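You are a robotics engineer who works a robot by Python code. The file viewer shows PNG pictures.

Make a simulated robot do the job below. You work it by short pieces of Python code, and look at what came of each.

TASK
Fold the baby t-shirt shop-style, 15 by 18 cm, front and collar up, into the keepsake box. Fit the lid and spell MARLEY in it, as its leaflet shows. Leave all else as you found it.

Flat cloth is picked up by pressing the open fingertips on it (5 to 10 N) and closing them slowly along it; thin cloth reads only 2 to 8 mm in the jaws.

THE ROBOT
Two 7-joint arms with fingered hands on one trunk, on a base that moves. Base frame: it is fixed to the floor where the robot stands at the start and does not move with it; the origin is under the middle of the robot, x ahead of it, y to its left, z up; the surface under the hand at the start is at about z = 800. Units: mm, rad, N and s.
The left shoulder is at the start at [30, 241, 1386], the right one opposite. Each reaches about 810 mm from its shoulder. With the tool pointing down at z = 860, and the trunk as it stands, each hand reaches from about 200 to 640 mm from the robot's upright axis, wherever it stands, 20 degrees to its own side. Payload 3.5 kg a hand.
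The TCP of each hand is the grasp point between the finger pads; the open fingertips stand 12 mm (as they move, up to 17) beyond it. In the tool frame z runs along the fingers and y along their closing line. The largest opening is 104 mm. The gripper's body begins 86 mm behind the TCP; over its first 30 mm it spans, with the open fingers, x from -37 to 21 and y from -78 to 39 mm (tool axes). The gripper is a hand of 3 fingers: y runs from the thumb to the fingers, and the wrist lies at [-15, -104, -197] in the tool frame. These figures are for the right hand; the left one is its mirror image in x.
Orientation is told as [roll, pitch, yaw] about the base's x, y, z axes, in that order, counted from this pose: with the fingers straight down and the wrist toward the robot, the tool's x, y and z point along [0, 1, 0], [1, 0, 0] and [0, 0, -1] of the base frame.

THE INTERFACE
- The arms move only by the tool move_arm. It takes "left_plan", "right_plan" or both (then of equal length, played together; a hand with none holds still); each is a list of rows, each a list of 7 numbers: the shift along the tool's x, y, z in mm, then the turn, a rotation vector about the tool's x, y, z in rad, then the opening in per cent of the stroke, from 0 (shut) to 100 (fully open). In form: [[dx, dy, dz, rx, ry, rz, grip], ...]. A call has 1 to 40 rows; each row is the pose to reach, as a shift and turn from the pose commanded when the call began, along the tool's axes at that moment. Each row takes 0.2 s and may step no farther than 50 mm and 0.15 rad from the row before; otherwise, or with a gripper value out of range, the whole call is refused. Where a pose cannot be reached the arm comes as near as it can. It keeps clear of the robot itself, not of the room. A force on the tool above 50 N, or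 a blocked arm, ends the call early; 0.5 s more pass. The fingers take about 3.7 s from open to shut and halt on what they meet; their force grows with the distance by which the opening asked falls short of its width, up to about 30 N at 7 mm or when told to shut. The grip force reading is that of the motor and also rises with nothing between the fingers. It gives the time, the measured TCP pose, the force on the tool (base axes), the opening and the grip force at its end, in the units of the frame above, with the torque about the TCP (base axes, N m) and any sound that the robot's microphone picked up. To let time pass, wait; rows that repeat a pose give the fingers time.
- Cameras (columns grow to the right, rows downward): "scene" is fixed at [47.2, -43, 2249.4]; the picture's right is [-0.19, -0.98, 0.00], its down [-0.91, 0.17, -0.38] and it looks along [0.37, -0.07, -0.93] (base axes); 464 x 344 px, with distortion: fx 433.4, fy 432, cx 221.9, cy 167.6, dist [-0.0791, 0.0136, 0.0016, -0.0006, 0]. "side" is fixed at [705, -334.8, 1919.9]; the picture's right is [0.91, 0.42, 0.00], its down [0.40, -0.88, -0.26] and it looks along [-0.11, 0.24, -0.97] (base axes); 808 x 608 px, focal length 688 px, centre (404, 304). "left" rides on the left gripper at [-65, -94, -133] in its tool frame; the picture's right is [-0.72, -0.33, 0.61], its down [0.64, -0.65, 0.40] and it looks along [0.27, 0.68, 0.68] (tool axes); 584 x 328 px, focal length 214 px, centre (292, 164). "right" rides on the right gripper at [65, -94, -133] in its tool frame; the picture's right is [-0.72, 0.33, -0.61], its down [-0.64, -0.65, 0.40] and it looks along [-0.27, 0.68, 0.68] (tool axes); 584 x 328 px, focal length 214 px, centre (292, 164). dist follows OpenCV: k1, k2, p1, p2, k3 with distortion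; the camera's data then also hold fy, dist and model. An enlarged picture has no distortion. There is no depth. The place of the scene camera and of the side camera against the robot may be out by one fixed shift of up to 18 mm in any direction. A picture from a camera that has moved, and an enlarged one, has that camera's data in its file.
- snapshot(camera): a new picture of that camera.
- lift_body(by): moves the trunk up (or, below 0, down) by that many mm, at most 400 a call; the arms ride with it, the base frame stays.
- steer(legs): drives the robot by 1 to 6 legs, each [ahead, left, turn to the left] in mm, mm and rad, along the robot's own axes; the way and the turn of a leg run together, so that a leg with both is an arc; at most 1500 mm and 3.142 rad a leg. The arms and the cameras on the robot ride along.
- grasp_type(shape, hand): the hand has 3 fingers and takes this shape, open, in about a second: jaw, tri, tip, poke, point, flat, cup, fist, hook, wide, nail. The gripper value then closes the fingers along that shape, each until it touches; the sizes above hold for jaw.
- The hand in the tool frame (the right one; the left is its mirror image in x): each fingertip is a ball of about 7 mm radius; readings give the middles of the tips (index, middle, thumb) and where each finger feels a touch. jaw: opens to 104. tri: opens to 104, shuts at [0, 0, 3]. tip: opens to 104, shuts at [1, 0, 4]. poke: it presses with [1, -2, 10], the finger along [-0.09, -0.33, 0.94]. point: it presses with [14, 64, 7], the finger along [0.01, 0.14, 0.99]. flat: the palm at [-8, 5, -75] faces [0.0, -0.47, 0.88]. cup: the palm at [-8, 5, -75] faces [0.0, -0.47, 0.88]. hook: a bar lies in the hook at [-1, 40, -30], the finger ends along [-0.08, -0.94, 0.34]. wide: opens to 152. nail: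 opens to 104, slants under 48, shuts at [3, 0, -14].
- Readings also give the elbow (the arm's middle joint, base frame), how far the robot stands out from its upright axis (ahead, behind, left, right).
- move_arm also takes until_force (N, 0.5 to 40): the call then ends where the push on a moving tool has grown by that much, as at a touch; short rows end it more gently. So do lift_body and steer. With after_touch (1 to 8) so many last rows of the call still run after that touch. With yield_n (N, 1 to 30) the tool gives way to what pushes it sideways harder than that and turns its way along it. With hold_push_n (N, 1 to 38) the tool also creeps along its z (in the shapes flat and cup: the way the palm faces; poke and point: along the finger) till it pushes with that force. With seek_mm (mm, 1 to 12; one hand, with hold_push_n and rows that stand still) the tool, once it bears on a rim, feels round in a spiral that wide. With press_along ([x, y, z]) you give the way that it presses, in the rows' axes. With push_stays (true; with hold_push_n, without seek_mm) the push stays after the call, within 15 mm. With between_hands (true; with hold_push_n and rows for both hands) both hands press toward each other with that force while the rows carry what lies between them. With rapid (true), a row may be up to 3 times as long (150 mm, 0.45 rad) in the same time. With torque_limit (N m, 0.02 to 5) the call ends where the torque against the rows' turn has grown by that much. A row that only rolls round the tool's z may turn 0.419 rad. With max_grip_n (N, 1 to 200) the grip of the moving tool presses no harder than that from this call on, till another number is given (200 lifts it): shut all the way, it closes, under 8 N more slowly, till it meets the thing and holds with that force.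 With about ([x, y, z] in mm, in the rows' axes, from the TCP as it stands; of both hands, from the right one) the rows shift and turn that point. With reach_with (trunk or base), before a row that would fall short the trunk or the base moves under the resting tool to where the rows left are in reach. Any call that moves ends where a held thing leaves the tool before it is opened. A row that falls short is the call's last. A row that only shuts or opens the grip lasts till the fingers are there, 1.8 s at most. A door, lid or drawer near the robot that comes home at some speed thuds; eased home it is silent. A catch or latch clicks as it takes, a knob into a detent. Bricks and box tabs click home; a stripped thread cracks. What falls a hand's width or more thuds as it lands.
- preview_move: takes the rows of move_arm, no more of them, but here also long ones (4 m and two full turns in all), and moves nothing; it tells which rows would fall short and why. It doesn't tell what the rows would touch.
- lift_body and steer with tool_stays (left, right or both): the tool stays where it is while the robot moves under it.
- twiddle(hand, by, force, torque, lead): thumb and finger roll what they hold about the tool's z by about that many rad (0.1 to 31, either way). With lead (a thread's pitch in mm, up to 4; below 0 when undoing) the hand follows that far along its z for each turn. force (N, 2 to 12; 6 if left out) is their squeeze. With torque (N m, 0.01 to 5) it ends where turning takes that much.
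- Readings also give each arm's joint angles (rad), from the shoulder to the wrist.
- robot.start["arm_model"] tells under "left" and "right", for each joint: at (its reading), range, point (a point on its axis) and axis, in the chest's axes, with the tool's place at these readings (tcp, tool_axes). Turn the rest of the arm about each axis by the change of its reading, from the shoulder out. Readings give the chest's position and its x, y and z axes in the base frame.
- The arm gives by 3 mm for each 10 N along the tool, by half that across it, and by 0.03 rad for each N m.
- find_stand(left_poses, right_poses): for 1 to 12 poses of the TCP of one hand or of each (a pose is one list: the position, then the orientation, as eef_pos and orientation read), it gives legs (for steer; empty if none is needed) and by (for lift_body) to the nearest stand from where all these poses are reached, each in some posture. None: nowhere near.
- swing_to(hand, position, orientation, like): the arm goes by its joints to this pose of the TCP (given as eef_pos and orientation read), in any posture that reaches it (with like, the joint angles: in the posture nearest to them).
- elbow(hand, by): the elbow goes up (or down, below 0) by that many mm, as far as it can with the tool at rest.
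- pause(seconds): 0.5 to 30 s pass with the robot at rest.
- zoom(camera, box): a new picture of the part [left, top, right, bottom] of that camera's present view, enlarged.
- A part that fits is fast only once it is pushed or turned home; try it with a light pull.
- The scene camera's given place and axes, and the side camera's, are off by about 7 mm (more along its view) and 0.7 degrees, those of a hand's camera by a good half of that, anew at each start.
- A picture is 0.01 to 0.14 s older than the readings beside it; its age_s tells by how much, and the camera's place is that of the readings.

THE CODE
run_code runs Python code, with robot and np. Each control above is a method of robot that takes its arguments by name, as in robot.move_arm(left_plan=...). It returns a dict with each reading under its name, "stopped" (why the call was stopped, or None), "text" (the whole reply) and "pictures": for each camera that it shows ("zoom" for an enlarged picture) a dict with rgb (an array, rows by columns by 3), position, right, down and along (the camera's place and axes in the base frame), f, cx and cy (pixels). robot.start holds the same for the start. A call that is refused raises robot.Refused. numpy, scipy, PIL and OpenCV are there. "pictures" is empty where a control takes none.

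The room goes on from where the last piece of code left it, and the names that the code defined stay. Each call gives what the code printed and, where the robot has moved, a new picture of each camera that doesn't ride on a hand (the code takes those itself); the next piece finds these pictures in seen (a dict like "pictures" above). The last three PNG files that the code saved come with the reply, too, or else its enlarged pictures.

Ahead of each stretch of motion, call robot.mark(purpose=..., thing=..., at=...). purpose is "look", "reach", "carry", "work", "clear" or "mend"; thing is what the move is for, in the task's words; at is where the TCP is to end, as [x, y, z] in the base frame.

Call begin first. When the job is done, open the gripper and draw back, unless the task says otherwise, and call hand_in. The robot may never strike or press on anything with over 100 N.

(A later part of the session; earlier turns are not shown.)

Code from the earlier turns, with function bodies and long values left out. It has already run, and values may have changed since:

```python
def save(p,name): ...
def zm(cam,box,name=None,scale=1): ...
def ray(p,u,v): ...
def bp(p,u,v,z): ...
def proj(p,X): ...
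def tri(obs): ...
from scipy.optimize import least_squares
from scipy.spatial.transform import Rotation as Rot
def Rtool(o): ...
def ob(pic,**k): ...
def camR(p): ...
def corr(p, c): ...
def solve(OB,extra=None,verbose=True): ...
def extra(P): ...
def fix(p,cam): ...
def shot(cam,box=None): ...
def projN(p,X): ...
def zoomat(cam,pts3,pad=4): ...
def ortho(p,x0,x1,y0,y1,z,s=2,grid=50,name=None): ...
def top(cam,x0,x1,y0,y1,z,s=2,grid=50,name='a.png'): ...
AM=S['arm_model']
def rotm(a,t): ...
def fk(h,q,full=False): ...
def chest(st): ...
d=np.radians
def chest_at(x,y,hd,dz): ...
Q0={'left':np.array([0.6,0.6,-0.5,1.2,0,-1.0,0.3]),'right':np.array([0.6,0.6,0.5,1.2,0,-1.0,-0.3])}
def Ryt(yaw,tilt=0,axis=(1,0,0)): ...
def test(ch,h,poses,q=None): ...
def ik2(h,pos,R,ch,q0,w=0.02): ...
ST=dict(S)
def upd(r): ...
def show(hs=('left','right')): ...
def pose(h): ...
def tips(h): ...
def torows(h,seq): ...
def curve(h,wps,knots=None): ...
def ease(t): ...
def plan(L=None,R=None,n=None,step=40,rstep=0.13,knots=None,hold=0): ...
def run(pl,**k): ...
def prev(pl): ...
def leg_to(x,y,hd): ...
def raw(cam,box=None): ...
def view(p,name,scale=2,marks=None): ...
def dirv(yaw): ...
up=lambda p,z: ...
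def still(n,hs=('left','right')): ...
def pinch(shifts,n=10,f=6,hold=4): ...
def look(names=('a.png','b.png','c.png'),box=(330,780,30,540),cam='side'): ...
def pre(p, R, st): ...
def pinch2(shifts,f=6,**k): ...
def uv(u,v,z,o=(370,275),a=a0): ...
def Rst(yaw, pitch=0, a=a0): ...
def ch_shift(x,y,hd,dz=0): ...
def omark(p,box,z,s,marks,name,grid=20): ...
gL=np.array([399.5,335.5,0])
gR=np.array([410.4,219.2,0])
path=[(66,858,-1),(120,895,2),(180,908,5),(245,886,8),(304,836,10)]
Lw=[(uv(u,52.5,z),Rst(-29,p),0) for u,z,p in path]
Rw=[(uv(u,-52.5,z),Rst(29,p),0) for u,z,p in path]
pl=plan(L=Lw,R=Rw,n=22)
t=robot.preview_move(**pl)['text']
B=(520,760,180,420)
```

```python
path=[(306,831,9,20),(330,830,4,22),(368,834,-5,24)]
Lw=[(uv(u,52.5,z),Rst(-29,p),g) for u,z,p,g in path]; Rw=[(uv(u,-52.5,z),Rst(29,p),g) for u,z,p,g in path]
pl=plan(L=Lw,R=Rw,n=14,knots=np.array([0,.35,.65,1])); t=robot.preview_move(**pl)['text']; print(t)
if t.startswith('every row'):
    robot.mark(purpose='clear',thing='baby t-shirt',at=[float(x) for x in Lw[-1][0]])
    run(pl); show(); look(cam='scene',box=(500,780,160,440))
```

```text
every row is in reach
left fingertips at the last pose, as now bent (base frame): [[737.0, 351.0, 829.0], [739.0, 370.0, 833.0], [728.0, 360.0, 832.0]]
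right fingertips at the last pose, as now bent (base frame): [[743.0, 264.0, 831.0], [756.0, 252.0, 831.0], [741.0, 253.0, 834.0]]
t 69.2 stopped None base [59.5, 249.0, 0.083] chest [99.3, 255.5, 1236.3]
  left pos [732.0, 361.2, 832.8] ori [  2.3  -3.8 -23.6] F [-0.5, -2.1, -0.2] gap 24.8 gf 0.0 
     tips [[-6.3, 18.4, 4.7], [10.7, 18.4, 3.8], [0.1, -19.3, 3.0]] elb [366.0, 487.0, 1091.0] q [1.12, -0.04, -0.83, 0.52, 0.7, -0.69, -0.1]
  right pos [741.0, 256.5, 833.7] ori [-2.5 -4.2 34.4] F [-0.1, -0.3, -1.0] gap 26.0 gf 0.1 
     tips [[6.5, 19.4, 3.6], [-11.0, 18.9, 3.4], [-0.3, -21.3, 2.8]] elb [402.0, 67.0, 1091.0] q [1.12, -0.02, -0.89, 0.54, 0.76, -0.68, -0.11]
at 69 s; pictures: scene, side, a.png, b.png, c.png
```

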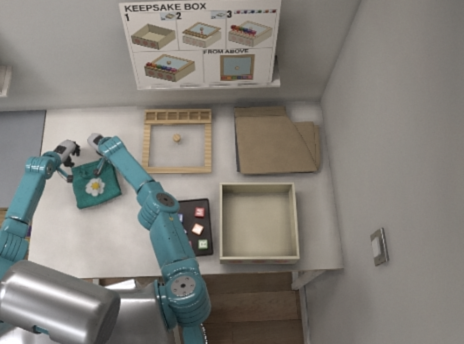

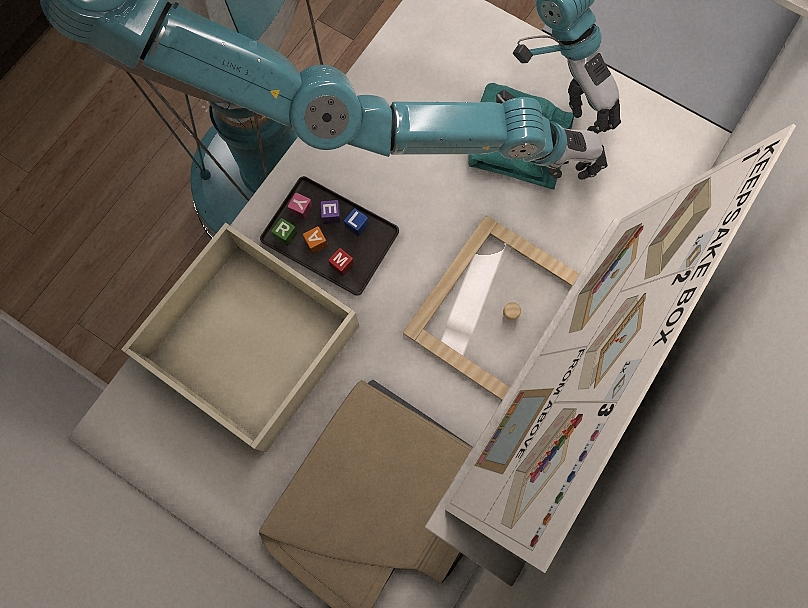

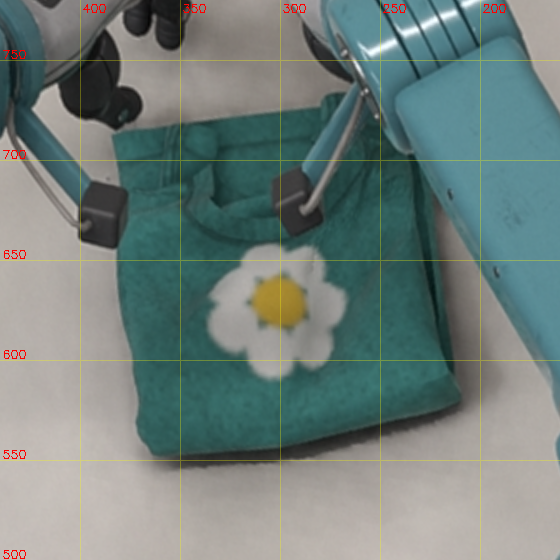

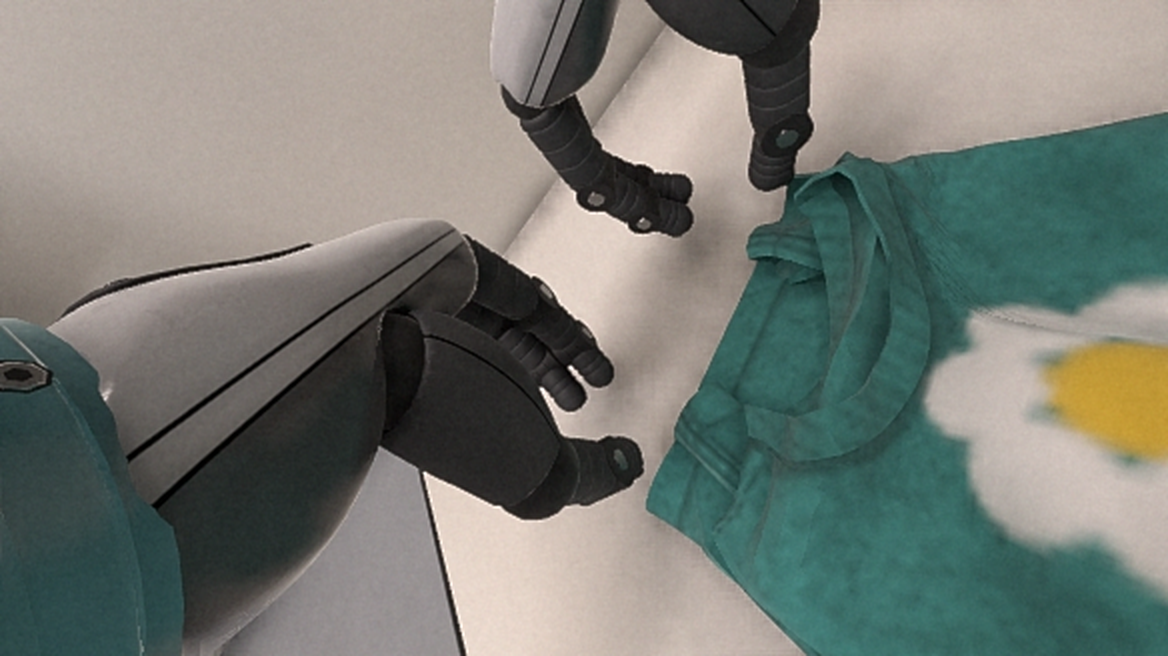

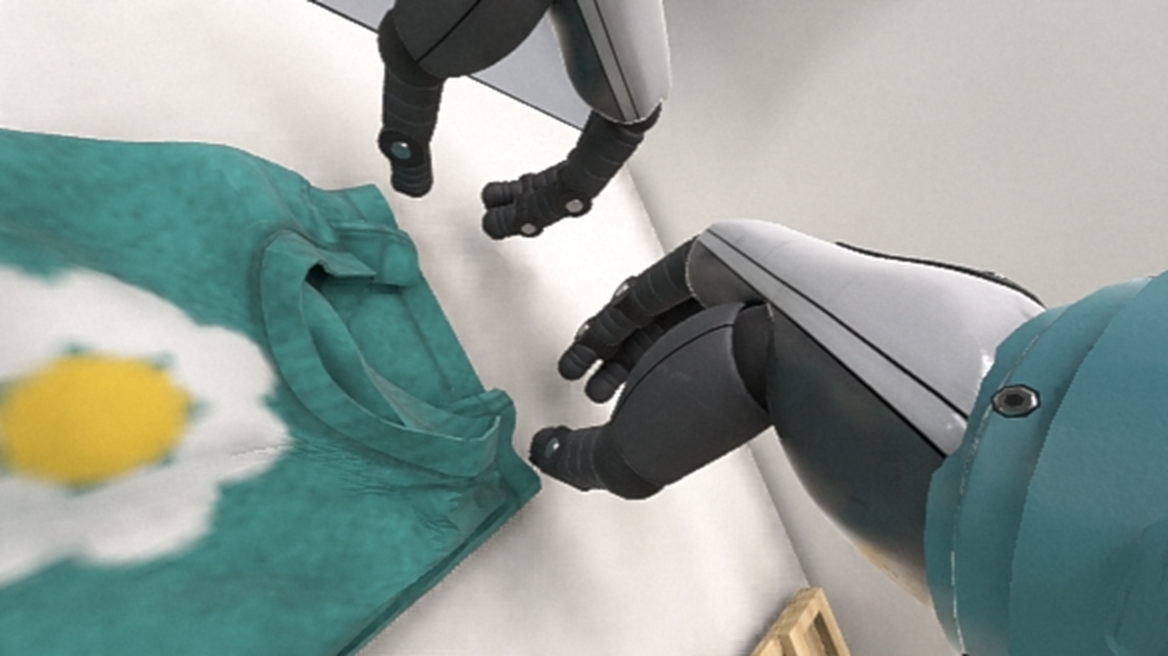

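```python
pz=shot('scene',[270,200,420,344])
for u,v in [(365,868),(332,510)]: print('skirt',bp(pz,u/2.5,v/2.5,80),bp(pz,u/2.5,v/2.5,120))
for u,v in [(333,868),(300,530)]: print('floor',bp(pz,u/2.5,v/2.5,0))
for u,v in [(563,402),(508,2)]: print('table',bp(pz,u/2.5,v/2.5,801))
wn=np.array([np.sin(d(8.7)),np.cos(d(8.7)),0]); w0=np.array([187,-486,0])
wall=lambda p: float((np.array(p)-w0)@wn)
o,dd=ray(pz,785/2.5,280/2.5); print('switch',o+dd*(-wall(o))/(dd@wn))
def chest_m(x,y,hd,z):
    off=10+(1387-z)*0.205; pit=0.028+(1387-z)*0.000586
    return np.array([x,y,z])+off*dirv(np.degrees(hd)),Rot.from_euler('ZY',[hd,pit]).as_matrix()
ab=-10.45; bc=np.array([380.3,-229.0,0])
def bx(u,v,z): return bc+u*dirv(ab)+v*dirv(ab+90)+[0,0,z]
def iks(h,pos,R,ch,q0,sw):
    # IK with a wanted swivel (deg from straight down, outward positive)
    cp,cR=ch; lo,hi=np.array(AM[h]['range']).T; s=1 if h=='left' else -1
    def geo(q):
        x,Rt,Ps,As=fk(h,q,True); Ps=(cR@Ps.T).T+cp
        a=Ps[5]-Ps[1];a/=np.linalg.norm(a); dn=np.array([0,0,-1.]);dn-=a*(a@dn);dn/=np.linalg.norm(dn); out=s*np.cross(a,dn)
        e=Ps[3]-Ps[1]; return cR@x+cp,cR@Rt,Ps,np.degrees(np.arctan2(e@out,e@dn))
    def f(q):
        x,Rt,Ps,w=geo(q); return np.r_[(pos-x)/10,Rot.from_matrix(R@Rt.T).as_rotvec()*20,(w-sw)/100,0.001*(q-q0)]
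    q=least_squares(f,np.clip(q0,lo+.04,hi-.04),bounds=(lo+.03,hi-.03),max_nfev=60).x
    x,Rt,Ps,w=geo(q); return q,np.linalg.norm(pos-x),w,Ps
def swivel(h):
    cp,cR=chest(ST); x,Rt,Ps,As=fk(h,ST[h+'_joint angles'],True); Ps=(cR@Ps.T).T+cp; s=1 if h=='left' else -1
    a=Ps[5]-Ps[1];a/=np.linalg.norm(a); dn=np.array([0,0,-1.]);dn-=a*(a@dn);dn/=np.linalg.norm(dn); out=s*np.cross(a,dn); e=Ps[3]-Ps[1]
    return np.degrees(np.arctan2(e@out,e@dn))
print(swivel('left'),swivel('right'))
for st in [(-30,60,d(-28),1400),(-10,110,d(-35),1400)]:
    ch=chest_m(*st); print(st)
    for h,s in(('left',1),('right',-1)):
        for u,z,pt in((40,1090,0),(70,990,0),(-55,830,15)):
            for sw in ((50,) if h=='left' else (25,55)):
                q,e,w,Ps=iks(h,bx(u,s*55,z),Rst(-s*29,pt,ab),ch,Q0[h],sw)
                rel=Rot.from_euler('z',-st[2]).apply(Ps[5]-[st[0],st[1],0])
                print(h,u,z,'err %.0f sw %.0f'%(e,w),np.round(q,2).tolist(),'elb',Ps[3].round(),'wall %.0f'%wall(Ps[3]),'wrist rel',rel.round())
```

```text
skirt [ -62.  -445.6   80. ] [ -60.  -438.1  120. ]
skirt [ 209.  -490.3   80. ] [ 206. -482.  120.]
floor [ -61.  -434.6    0. ]
floor [ 204.1 -475.4    0. ]
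table [ 187.  -484.7  801. ]
table [ 420.2 -520.7  801. ]
switch [ 183.9 -485.5 1156.8]
41.3113726519527 44.73796083415816
(-30, 60, np.float64(-0.4886921905584123), 1400)
left 40 1090 err 0 sw 50 [0.94, 0.18, -1.06, 1.54, 0.39, -1.43, 0.85] elb [ 339.  168. 1227.] wall 670 wrist rel [ 420.   37. 1287.]
left 70 990 err 0 sw 50 [0.85, 0.12, -1.1, 1.21, 0.32, -1.1, 0.81] elb [ 318.  161. 1206.] wall 659 wrist rel [ 449.   47. 1187.]
left -55 830 err 0 sw 50 [0.67, 0.01, -1.28, 0.9, 0.41, -0.83, 0.91] elb [ 262.  149. 1164.] wall 639 wrist rel [ 381.   25. 1042.]
right 40 1090 err 0 sw 25 [0.75, 0.19, -0.44, 1.4, 0.7, -1.39, -0.36] elb [  53. -308. 1195.] wall 155 wrist rel [ 492. -189. 1287.]
right 40 1090 err 0 sw 55 [0.96, 0.45, -0.92, 1.4, 1.02, -1.13, -0.12] elb [  41. -374. 1248.] wall 89 wrist rel [ 492. -189. 1287.]
right 70 990 err 0 sw 25 [0.77, 0.11, -0.49, 0.97, 0.73, -1.06, -0.56] elb [  71. -288. 1197.] wall 179 wrist rel [ 520. -180. 1187.]
right 70 990 err 0 sw 55 [0.93, 0.28, -0.99, 0.97, 1.08, -0.87, -0.37] elb [  69. -333. 1231.] wall 133 wrist rel [ 520. -180. 1187.]
right -55 830 err 0 sw 25 [0.56, 0.11, -0.49, 0.8, 0.72, -0.98, -0.66] elb [  26. -266. 1153.] wall 194 wrist rel [ 453. -202. 1042.]
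right -55 830 err 0 sw 55 [0.69, 0.26, -1.0, 0.8, 1.1, -0.82, -0.5] elb [  30. -304. 1175.] wall 156 wrist rel [ 453. -202. 1042.]
(-10, 110, np.float64(-0.6108652381980153), 1400)
left 40 1090 err 0 sw 50 [0.94, 0.17, -1.06, 1.52, 0.35, -1.48, 0.95] elb [ 369.  169. 1229.] wall 675 wrist rel [ 425.   36. 1287.]
left 70 990 err 0 sw 50 [0.86, 0.12, -1.09, 1.19, 0.27, -1.15, 0.92] elb [ 348.  167. 1207.] wall 670 wrist rel [ 452.   48. 1187.]
left -55 830 err 0 sw 50 [0.69, -0.03, -1.28, 0.84, 0.38, -0.83, 1.04] elb [ 287.  151. 1168.] wall 645 wrist rel [ 387.   19. 1042.]
right 40 1090 err 0 sw 25 [0.86, 0.14, -0.46, 1.19, 0.78, -1.35, -0.53] elb [  54. -265. 1218.] wall 198 wrist rel [ 523. -180. 1287.]
right 40 1090 err 0 sw 55 [1.04, 0.36, -0.95, 1.19, 1.15, -1.11, -0.34] elb [  37. -318. 1263.] wall 143 wrist rel [ 523. -180. 1287.]
right 70 990 err 0 sw 25 [0.94, 0.02, -0.5, 0.63, 0.86, -1.0, -0.81] elb [  89. -242. 1237.] wall 227 wrist rel [ 551. -168. 1187.]
right 70 990 err 0 sw 55 [1.05, 0.13, -1.01, 0.63, 1.3, -0.85, -0.72] elb [  85. -267. 1256.] wall 201 wrist rel [ 551. -168. 1187.]
right -55 830 err 0 sw 25 [0.85, -0.02, -0.61, 0.2, 1.02, -0.84, -1.05] elb [  82. -221. 1214.] wall 246 wrist rel [ 486. -197. 1042.]
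right -55 830 err 0 sw 55 [0.89, 0.01, -1.14, 0.2, 1.53, -0.79, -1.03] elb [  82. -221. 1214.] wall 246 wrist rel [ 486. -197. 1042.]
at 69 s; pictures: 202_zoom.png
```

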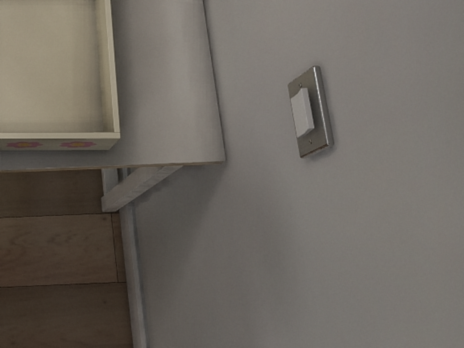

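```python
a1=7.0; o1=(564,290)
f1=lambda u,v,z: uv(u,v,z,o1,a1)
robot.mark(purpose='reach',thing='baby t-shirt',at=[float(x) for x in f1(9,59,855)])
Lw=[(f1(140,57,862),Rst(-28,-4,a1),30),(f1(9,59,858),Rst(-25,-8,a1),34)]
Rw=[(f1(140,-57,862),Rst(28,-4,a1),30),(f1(9,-59,858),Rst(25,-8,a1),34)]
pl=plan(L=Lw,R=Rw,n=9,knots=np.array([0,.33,1])); t=robot.preview_move(**pl)['text']; print(t)
if t.startswith('every row'):
    run(pl); show()
    B=(520,760,180,420)
    top('side',*B,815,3.5,20,'a.png'); top('scene',*B,815,3.5,20,'b.png'); view(shot('right'),'c.png',2)
```

```text
every row is in reach
left fingertips at the last pose, as now bent (base frame): [[583.0, 338.0, 855.0], [588.0, 354.0, 856.0], [548.0, 355.0, 852.0]]
right fingertips at the last pose, as now bent (base frame): [[594.0, 247.0, 856.0], [603.0, 233.0, 857.0], [564.0, 221.0, 852.0]]
t 71.5 stopped None base [59.5, 249.0, 0.083] chest [99.2, 255.4, 1237.3]
  left pos [565.8, 349.5, 857.6] ori [  3.4  -7.4 -18.2] F [0.1, -0.9, 0.7] gap 35.2 gf 0.1 
     tips [[-6.0, 24.2, 3.9], [10.7, 25.2, 3.6], [0.3, -24.2, 2.1]] elb [254.0, 593.0, 993.0] q [0.63, 0.35, -0.9, 1.78, 0.19, -1.19, 0.57]
  right pos [580.1, 232.4, 858.3] ori [-3.3 -7.4 32.3] F [0.5, 0.3, -1.1] gap 34.8 gf 0.0 
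     tips [[5.7, 25.4, 4.3], [-11.0, 24.2, 4.3], [0.2, -25.1, 3.2]] elb [319.0, -71.0, 1008.0] q [0.69, 0.42, -0.95, 1.77, 0.3, -1.11, 0.53]
at 72 s; pictures: scene, side, a.png, b.png, c.png
```

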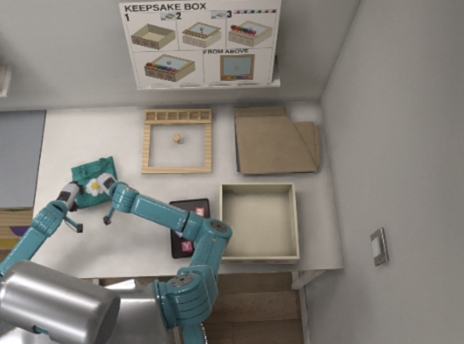

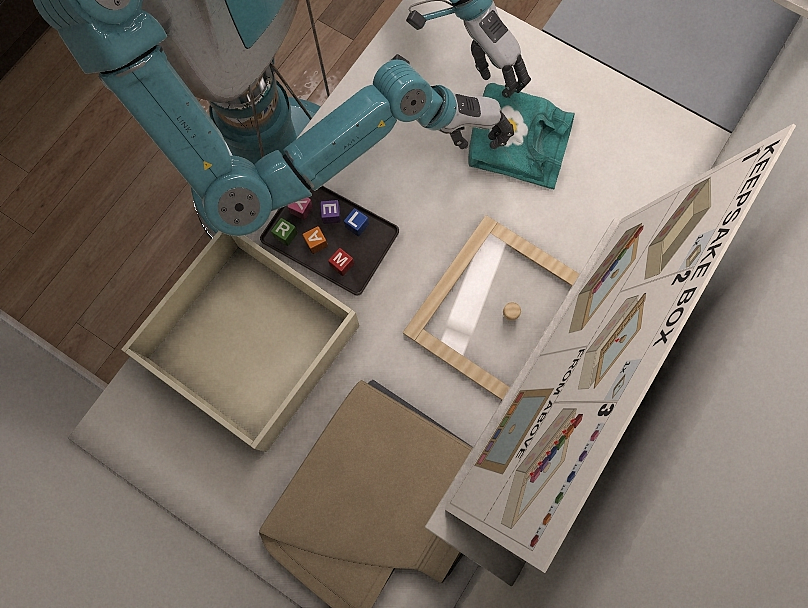

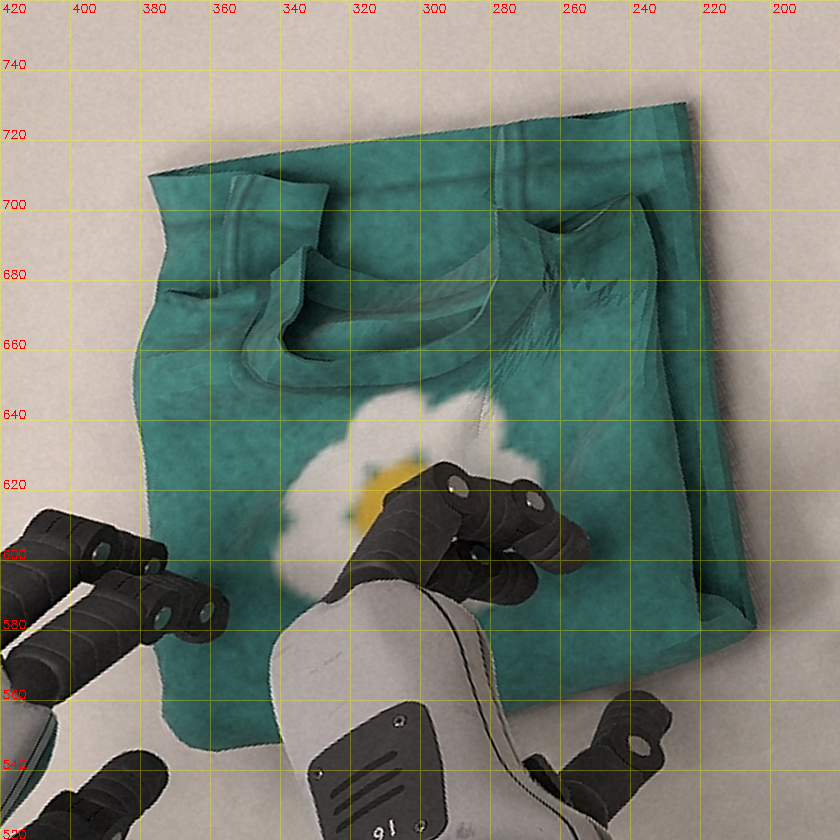

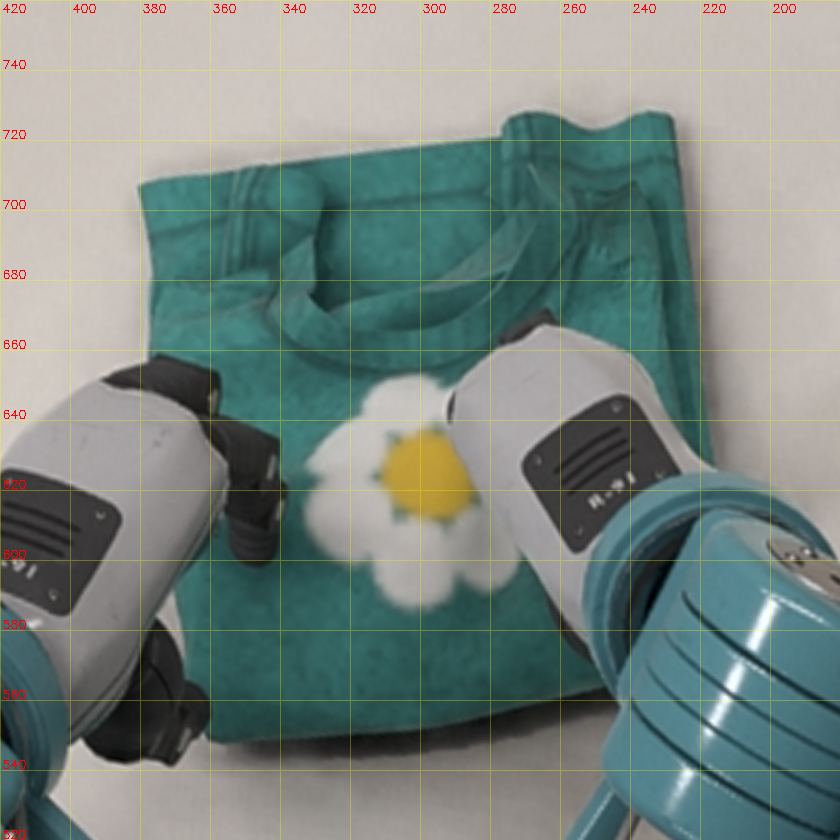

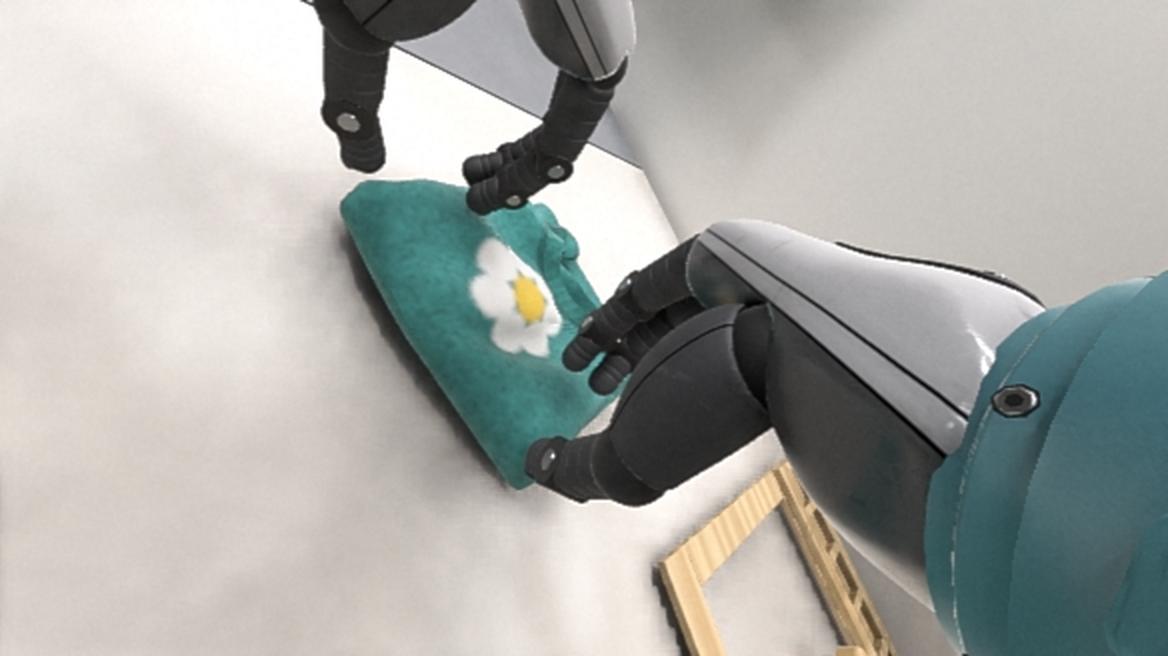

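```python
gL=np.array([553.5,346.6,0]); gR=np.array([573.8,231.6,0])
robot.mark(purpose='reach',thing='baby t-shirt',at=[553.5,346.6,815])
run(plan(L=[(up(gL,842),Rst(-25,-5,a1),28),(up(gL,821),Rst(-25,-3.5,a1),27)],R=[(up(gR,842),Rst(25,-5,a1),28),(up(gR,821),Rst(25,-3.5,a1),27)],n=6,knots=np.array([0,.5,1])))
r=run(still(4),hold_push_n=8); show()
print(tips('left'),tips('right'))
view(shot('left'),'a.png',2); view(shot('right'),'b.png',2)
```

```text
t 74.6 stopped None base [59.5, 249.0, 0.083] chest [98.2, 255.4, 1237.4]
  left pos [554.0, 346.2, 817.7] ori [  1.9  -4.  -18.1] F [-0.2, -0.3, 6.2] gap 27.8 gf 0.0 
     tips [[-6.0, 21.0, 2.8], [11.0, 21.2, 4.5], [-0.8, -21.5, 2.7]] elb [246.0, 586.0, 986.0] q [0.6, 0.33, -0.91, 1.69, 0.2, -1.13, 0.56]
  right pos [574.8, 232.5, 817.3] ori [-1.6 -3.5 32.2] F [0.3, -0.5, 6.3] gap 27.2 gf 0.1 
     tips [[6.0, 20.2, 3.9], [-11.6, 20.6, 4.5], [-0.3, -21.9, 2.6]] elb [315.0, -62.0, 1001.0] q [0.67, 0.39, -0.96, 1.65, 0.34, -1.05, 0.5]
[[572.3 334.  816.2]
 [577.8 350.1 815.1]
 [533.6 352.1 813.5]] [[588.9 248.4 814.5]
 [598.7 233.7 814.4]
 [556.6 220.6 813.4]]
at 76 s; pictures: scene, side, a.png, b.png
```

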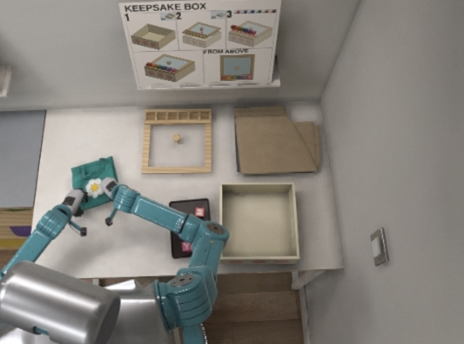

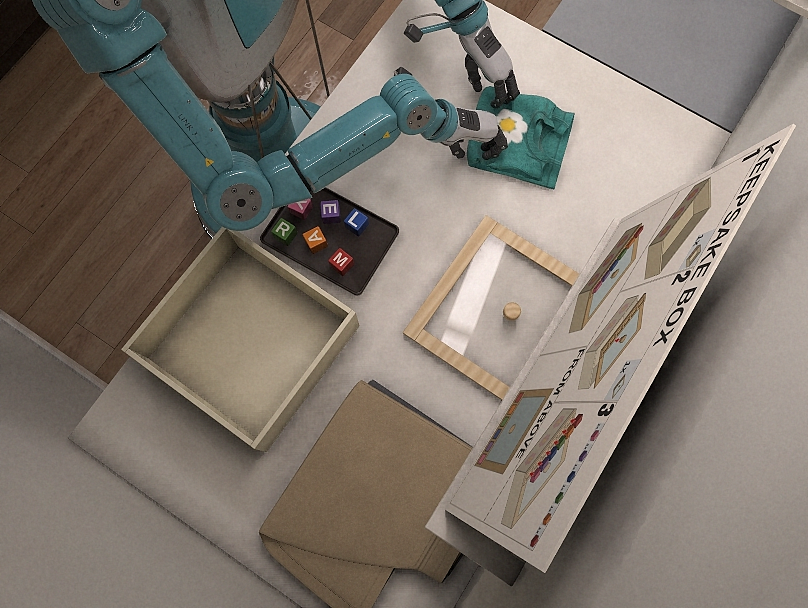

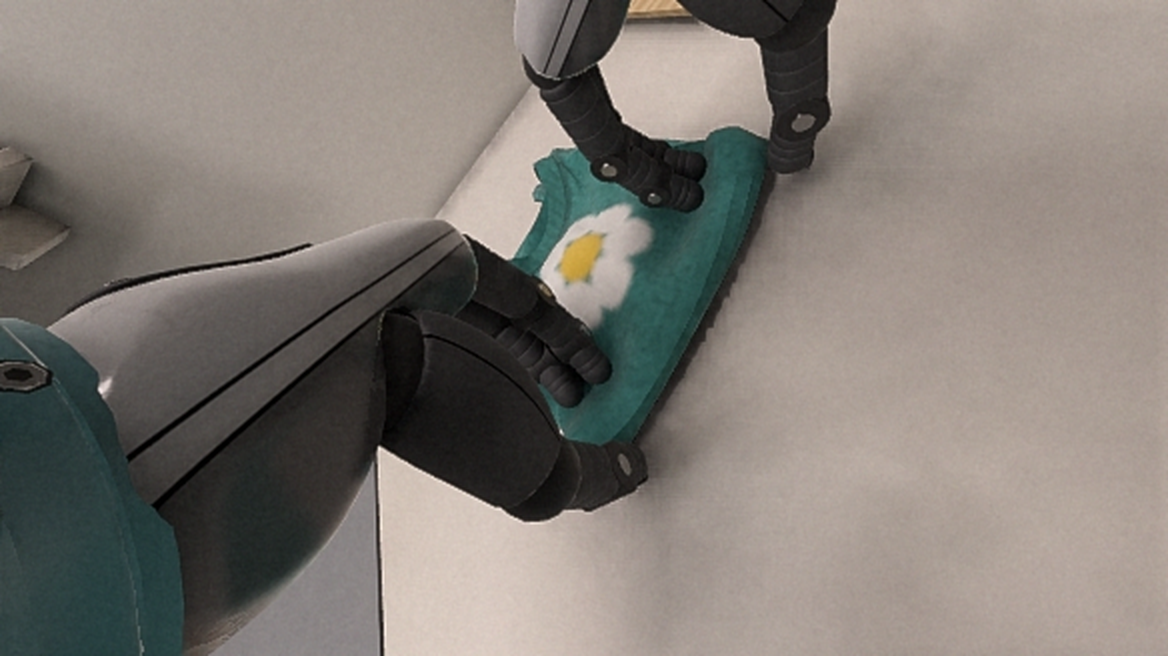

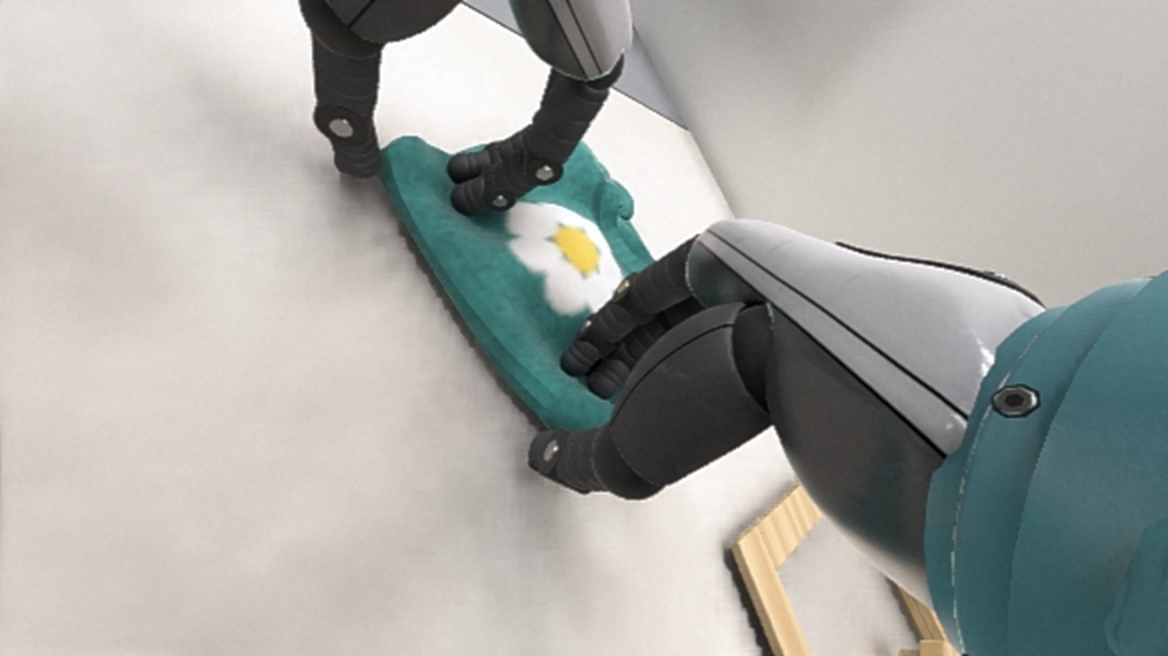

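```python
robot.mark(purpose='work',thing='baby t-shirt',at=[566,342.6,816])
pl={}
for h in('left','right'):
    rows=[[0,0,1,-0.045,0,0,27],[0,0,2,-0.09,0,0,27]]
    gs=[23.4,19.9,16.3,12.8,0,0,0,0,0,0]; ge=[23.4,19.9,16.3,12.8,8,5,5,5,5,5]
    for g,e in zip(gs,ge):
        s=(27-e)/2*1.04
        rows.append([0,s,2-0.09*s*0.0,-0.09,0,0,g])
    pl[h+'_plan']=rows
r=run(pl,hold_push_n=7); show(); print(tips('left'),tips('right'))
view(shot('left'),'a.png',2); view(shot('right'),'b.png',2); top('side',520,760,180,420,815,3.5,20,'c.png')
```

```text
t 78.7 stopped None base [59.5, 249.0, 0.083] chest [98.1, 255.0, 1237.4]
  left pos [564.8, 341.6, 816.4] ori [  1.8  -8.8 -18.3] F [-0.5, -1.7, 6.1] gap 6.2 gf 29.7 
     tips [[-6.2, 7.7, 2.9], [11.0, 10.0, 2.9], [0.9, -5.1, 1.6]] elb [239.0, 585.0, 982.0] q [0.57, 0.33, -0.91, 1.67, 0.13, -1.02, 0.58]
  right pos [585.1, 238.0, 815.6] ori [-1.6 -8.6 32.3] F [0.5, -1.1, 7.2] gap 9.0 gf 30.1 
     tips [[7.8, 11.3, 3.0], [-9.7, 11.2, 3.3], [4.4, -4.7, 0.3]] elb [307.0, -62.0, 996.0] q [0.64, 0.39, -0.95, 1.63, 0.26, -0.94, 0.52]
[[570.6 333.3 814.5]
 [578.  348.9 815.4]
 [560.5 344.  814.1]] [[590.8 250.7 814.1]
 [600.1 235.9 814.3]
 [578.9 239.3 814.5]]
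at 79 s; pictures: scene, side, a.png, b.png, c.png
```

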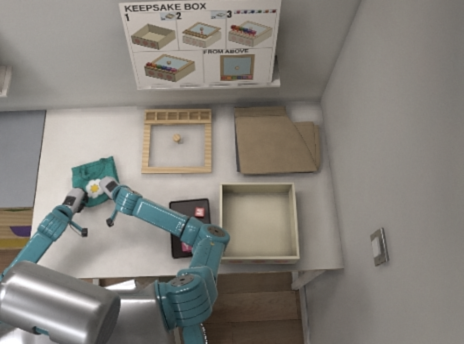

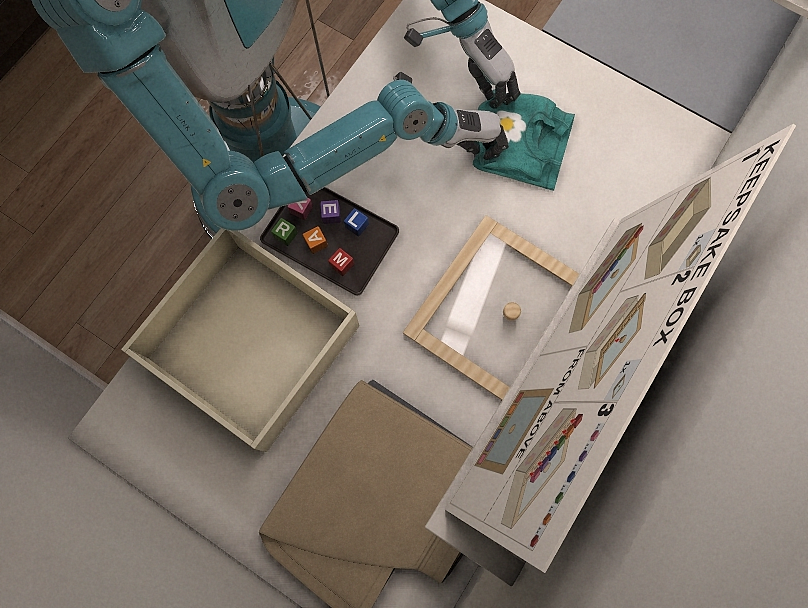

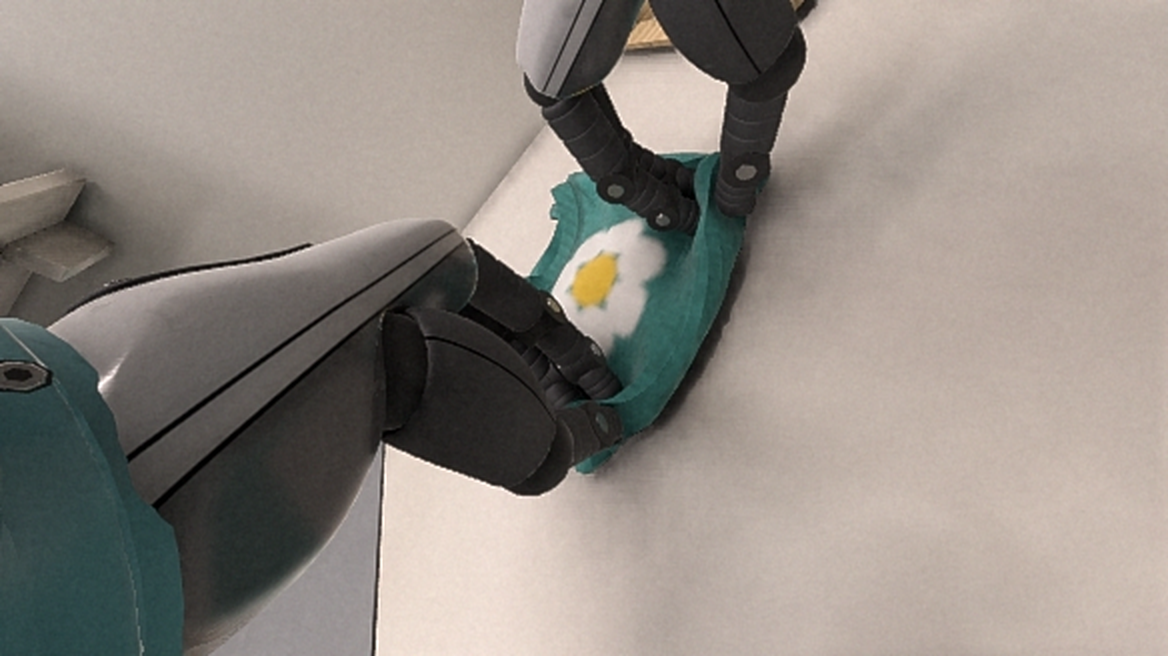

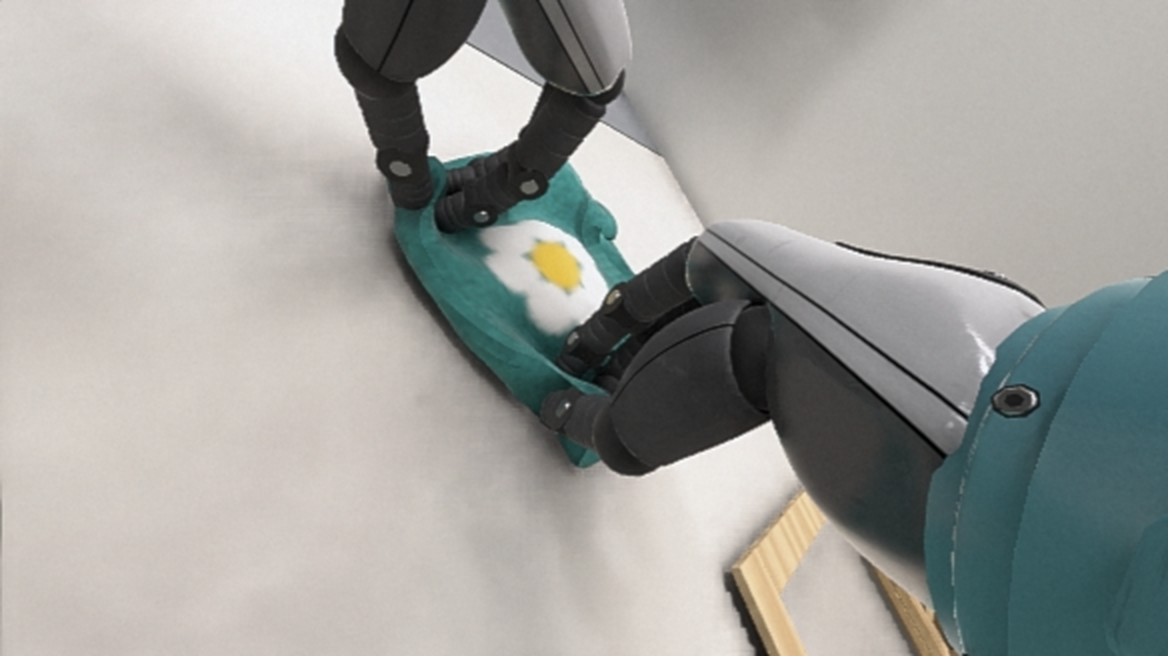

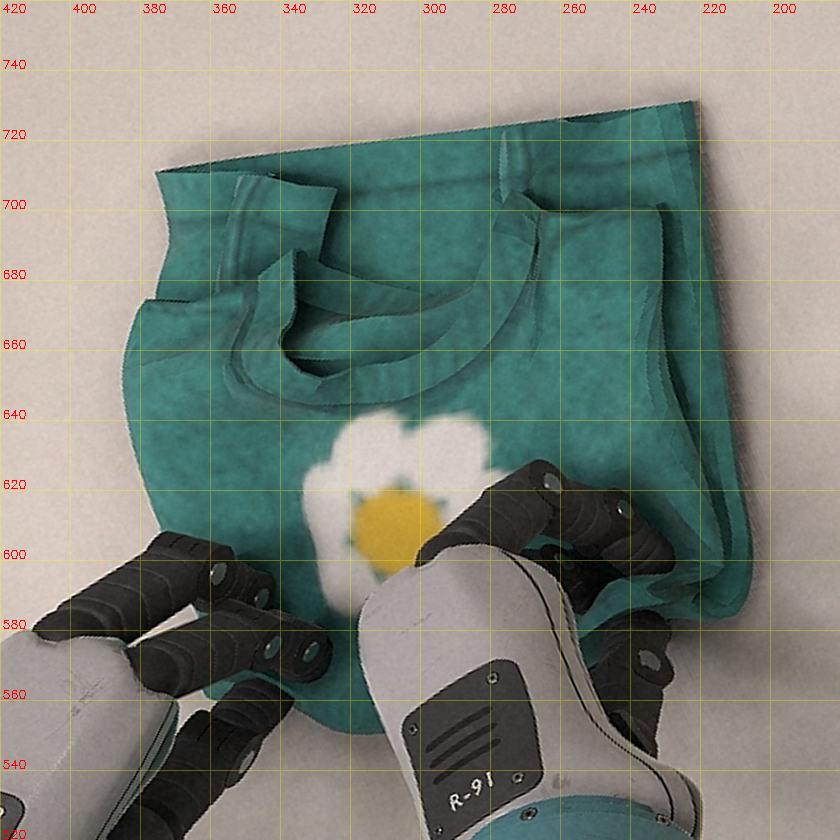

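```python
pL,RL=pose('left');pR,RR=pose('right')
robot.mark(purpose='carry',thing='baby t-shirt',at=[605,349,1105])
e=dirv(10);n_=dirv(100)
Lw=[(pL+8*e+1*n_+[0,0,50],Rst(-25,-7,a1),0),(pL+40*e+2*n_+[0,0,122],Rst(-25,-4,a1),0)]
Rw=[(pR+8*e-1*n_+[0,0,51],Rst(25,-7,a1),0),(pR+40*e-2*n_+[0,0,123],Rst(25,-4,a1),0)]
r=run(plan(L=Lw,R=Rw,n=9)); show()
if r['stopped'] is None and min(ST['left_finger_gap'],ST['right_finger_gap'])>1.5:
    upd(robot.lift_body(by=165)); show()
view(shot('left'),'a.png',2); view(shot('right'),'b.png',2)
view(zoomat('side',[[500,180,1100],[700,420,1100],[500,420,900],[700,180,900]]),'c.png',1.3)
```

```text
t 81.3 stopped None base [59.5, 249.0, 0.083] chest [99.1, 255.4, 1237.3]
  left pos [604.8, 351.9, 934.1] ori [  1.7  -3.4 -18. ] F [0.1, -1.8, -0.2] gap 3.0 gf 29.6 
     tips [[-6.0, 7.9, 4.2], [9.7, 9.0, 2.8], [0.9, -5.1, 1.6]] elb [306.0, 577.0, 1029.0] q [0.84, 0.28, -0.8, 1.7, 0.4, -1.38, 0.46]
  right pos [625.4, 242.7, 933.2] ori [-1.9 -3.1 32.1] F [-0.3, 0.6, -0.7] gap 2.8 gf 29.4 
     tips [[6.5, 10.1, 5.4], [-9.8, 8.0, 2.4], [2.4, -6.1, 1.7]] elb [369.0, -39.0, 1046.0] q [0.91, 0.33, -0.87, 1.64, 0.52, -1.3, 0.42]
t 84.0 stopped None base [59.5, 249.0, 0.083] chest [71.0, 253.1, 1402.0]
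  left pos [605.1, 351.9, 1097.7] ori [  1.7  -3.5 -18. ] F [1.0, -1.2, -0.3] gap 3.0 gf 29.9 
     tips [[-6.0, 7.9, 4.2], [9.7, 9.0, 2.8], [0.9, -5.1, 1.6]] elb [281.0, 543.0, 1189.0] q [0.74, 0.16, -0.66, 1.56, 0.34, -1.36, 0.3]
  right pos [625.3, 242.6, 1097.1] ori [-1.9 -3.2 32.1] F [0.2, 0.2, -0.6] gap 2.8 gf 30.1 
     tips [[6.5, 10.1, 5.4], [-9.8, 8.0, 2.4], [2.4, -6.1, 1.7]] elb [338.0, -9.0, 1203.0] q [0.8, 0.2, -0.71, 1.5, 0.46, -1.29, 0.24]
at 85 s; pictures: scene, side, a.png, b.png, c.png
```

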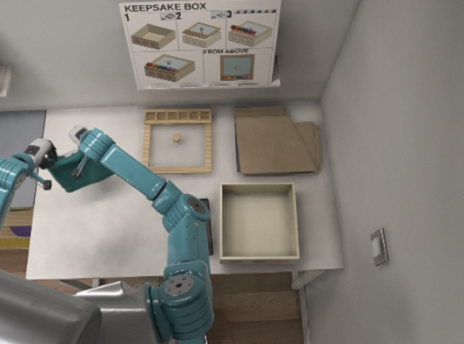

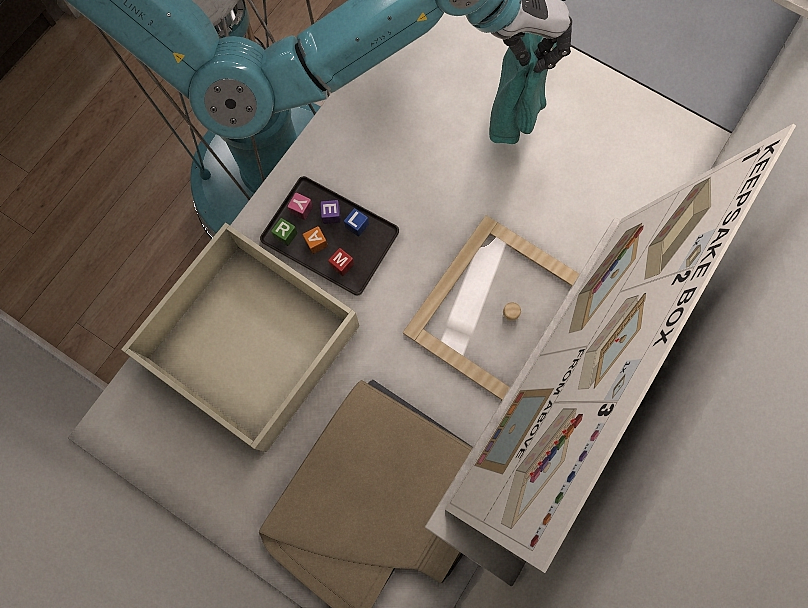

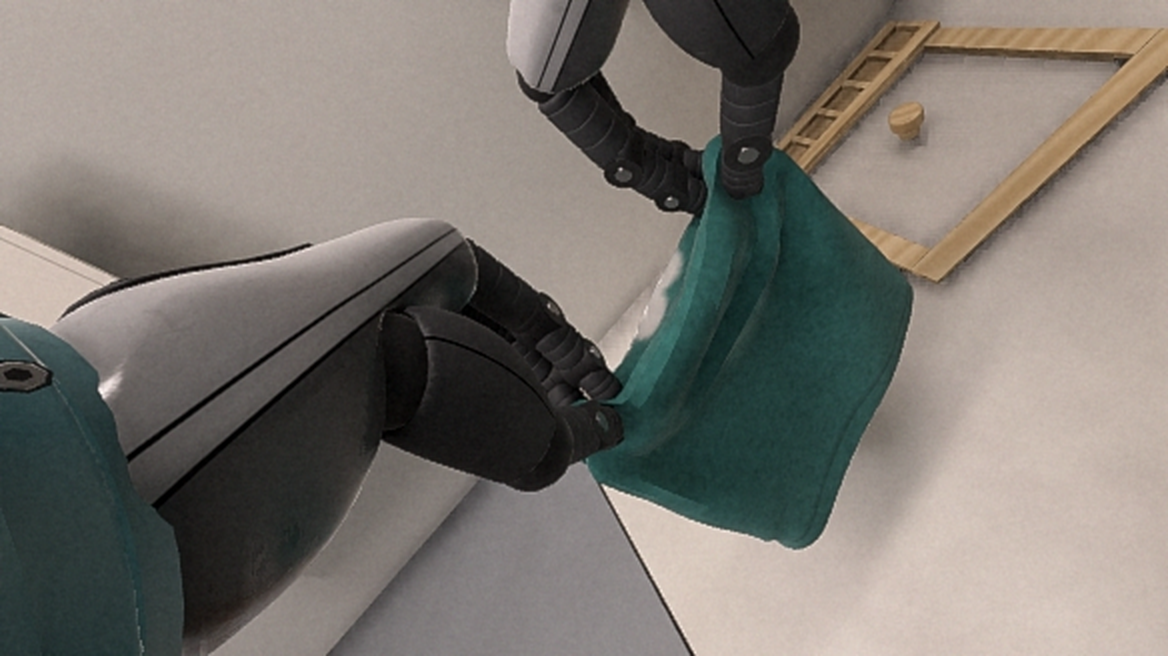

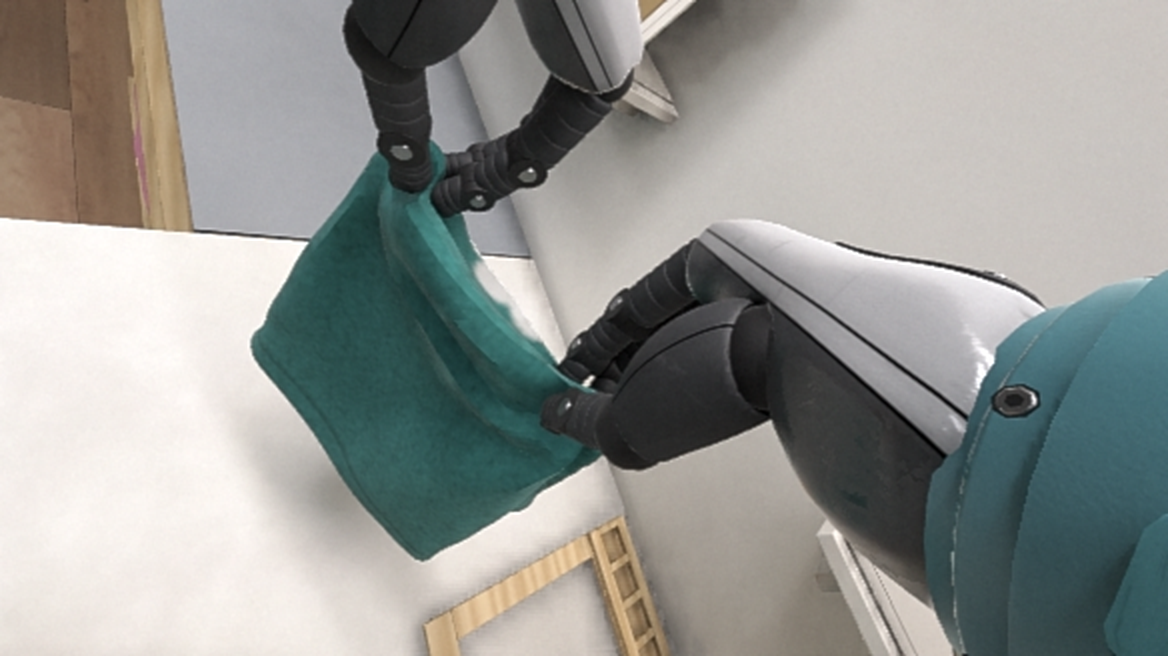

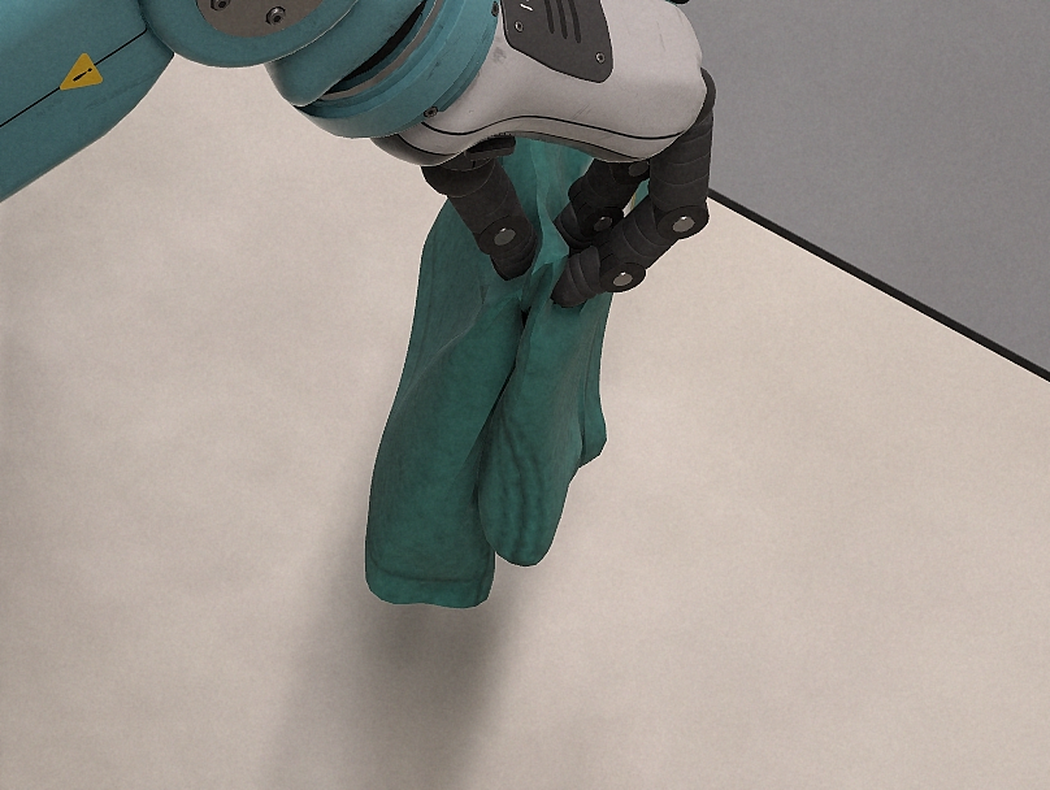

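```python
pl_=shot('left');pr_=shot('right')
print('hemR',tri([(pl_,912/2,290/2),(pr_,422/2,559/2)]));print('hemL',tri([(pl_,805/2,547/2),(pr_,252/2,345/2)]))
pz=zoomat('side',[[500,180,1100],[700,420,1100],[500,420,900],[700,180,900]])
for nm,u,v,y in(('hemR',430,605,215),('shR',520,566,220),('collar',595,455,250),('collar',595,455,330)):
    o,dd=ray(pz,u/1.3,v/1.3); print(nm,o+dd*(y-o[1])/dd[1])
print(swivel('left'),swivel('right'))
view(zoomat('scene',[[500,180,1100],[700,420,1100],[500,420,900],[700,180,900]]),'a.png',2)
```

```text
hemR (array([606.6, 199.8, 943.6]), [2.772601925766231, 2.7726019257658954])
hemL (array([574. , 361.9, 919.5]), [0.05410517474970234, 0.0541051747499454])
hemR [627.2 215.  914.9]
shR [654.1 220.  956.5]
collar [663.8 250.  993. ]
collar [658.2 330.  868.1]
31.0783340178928 35.62246041145654
at 85 s; pictures: a.png
```

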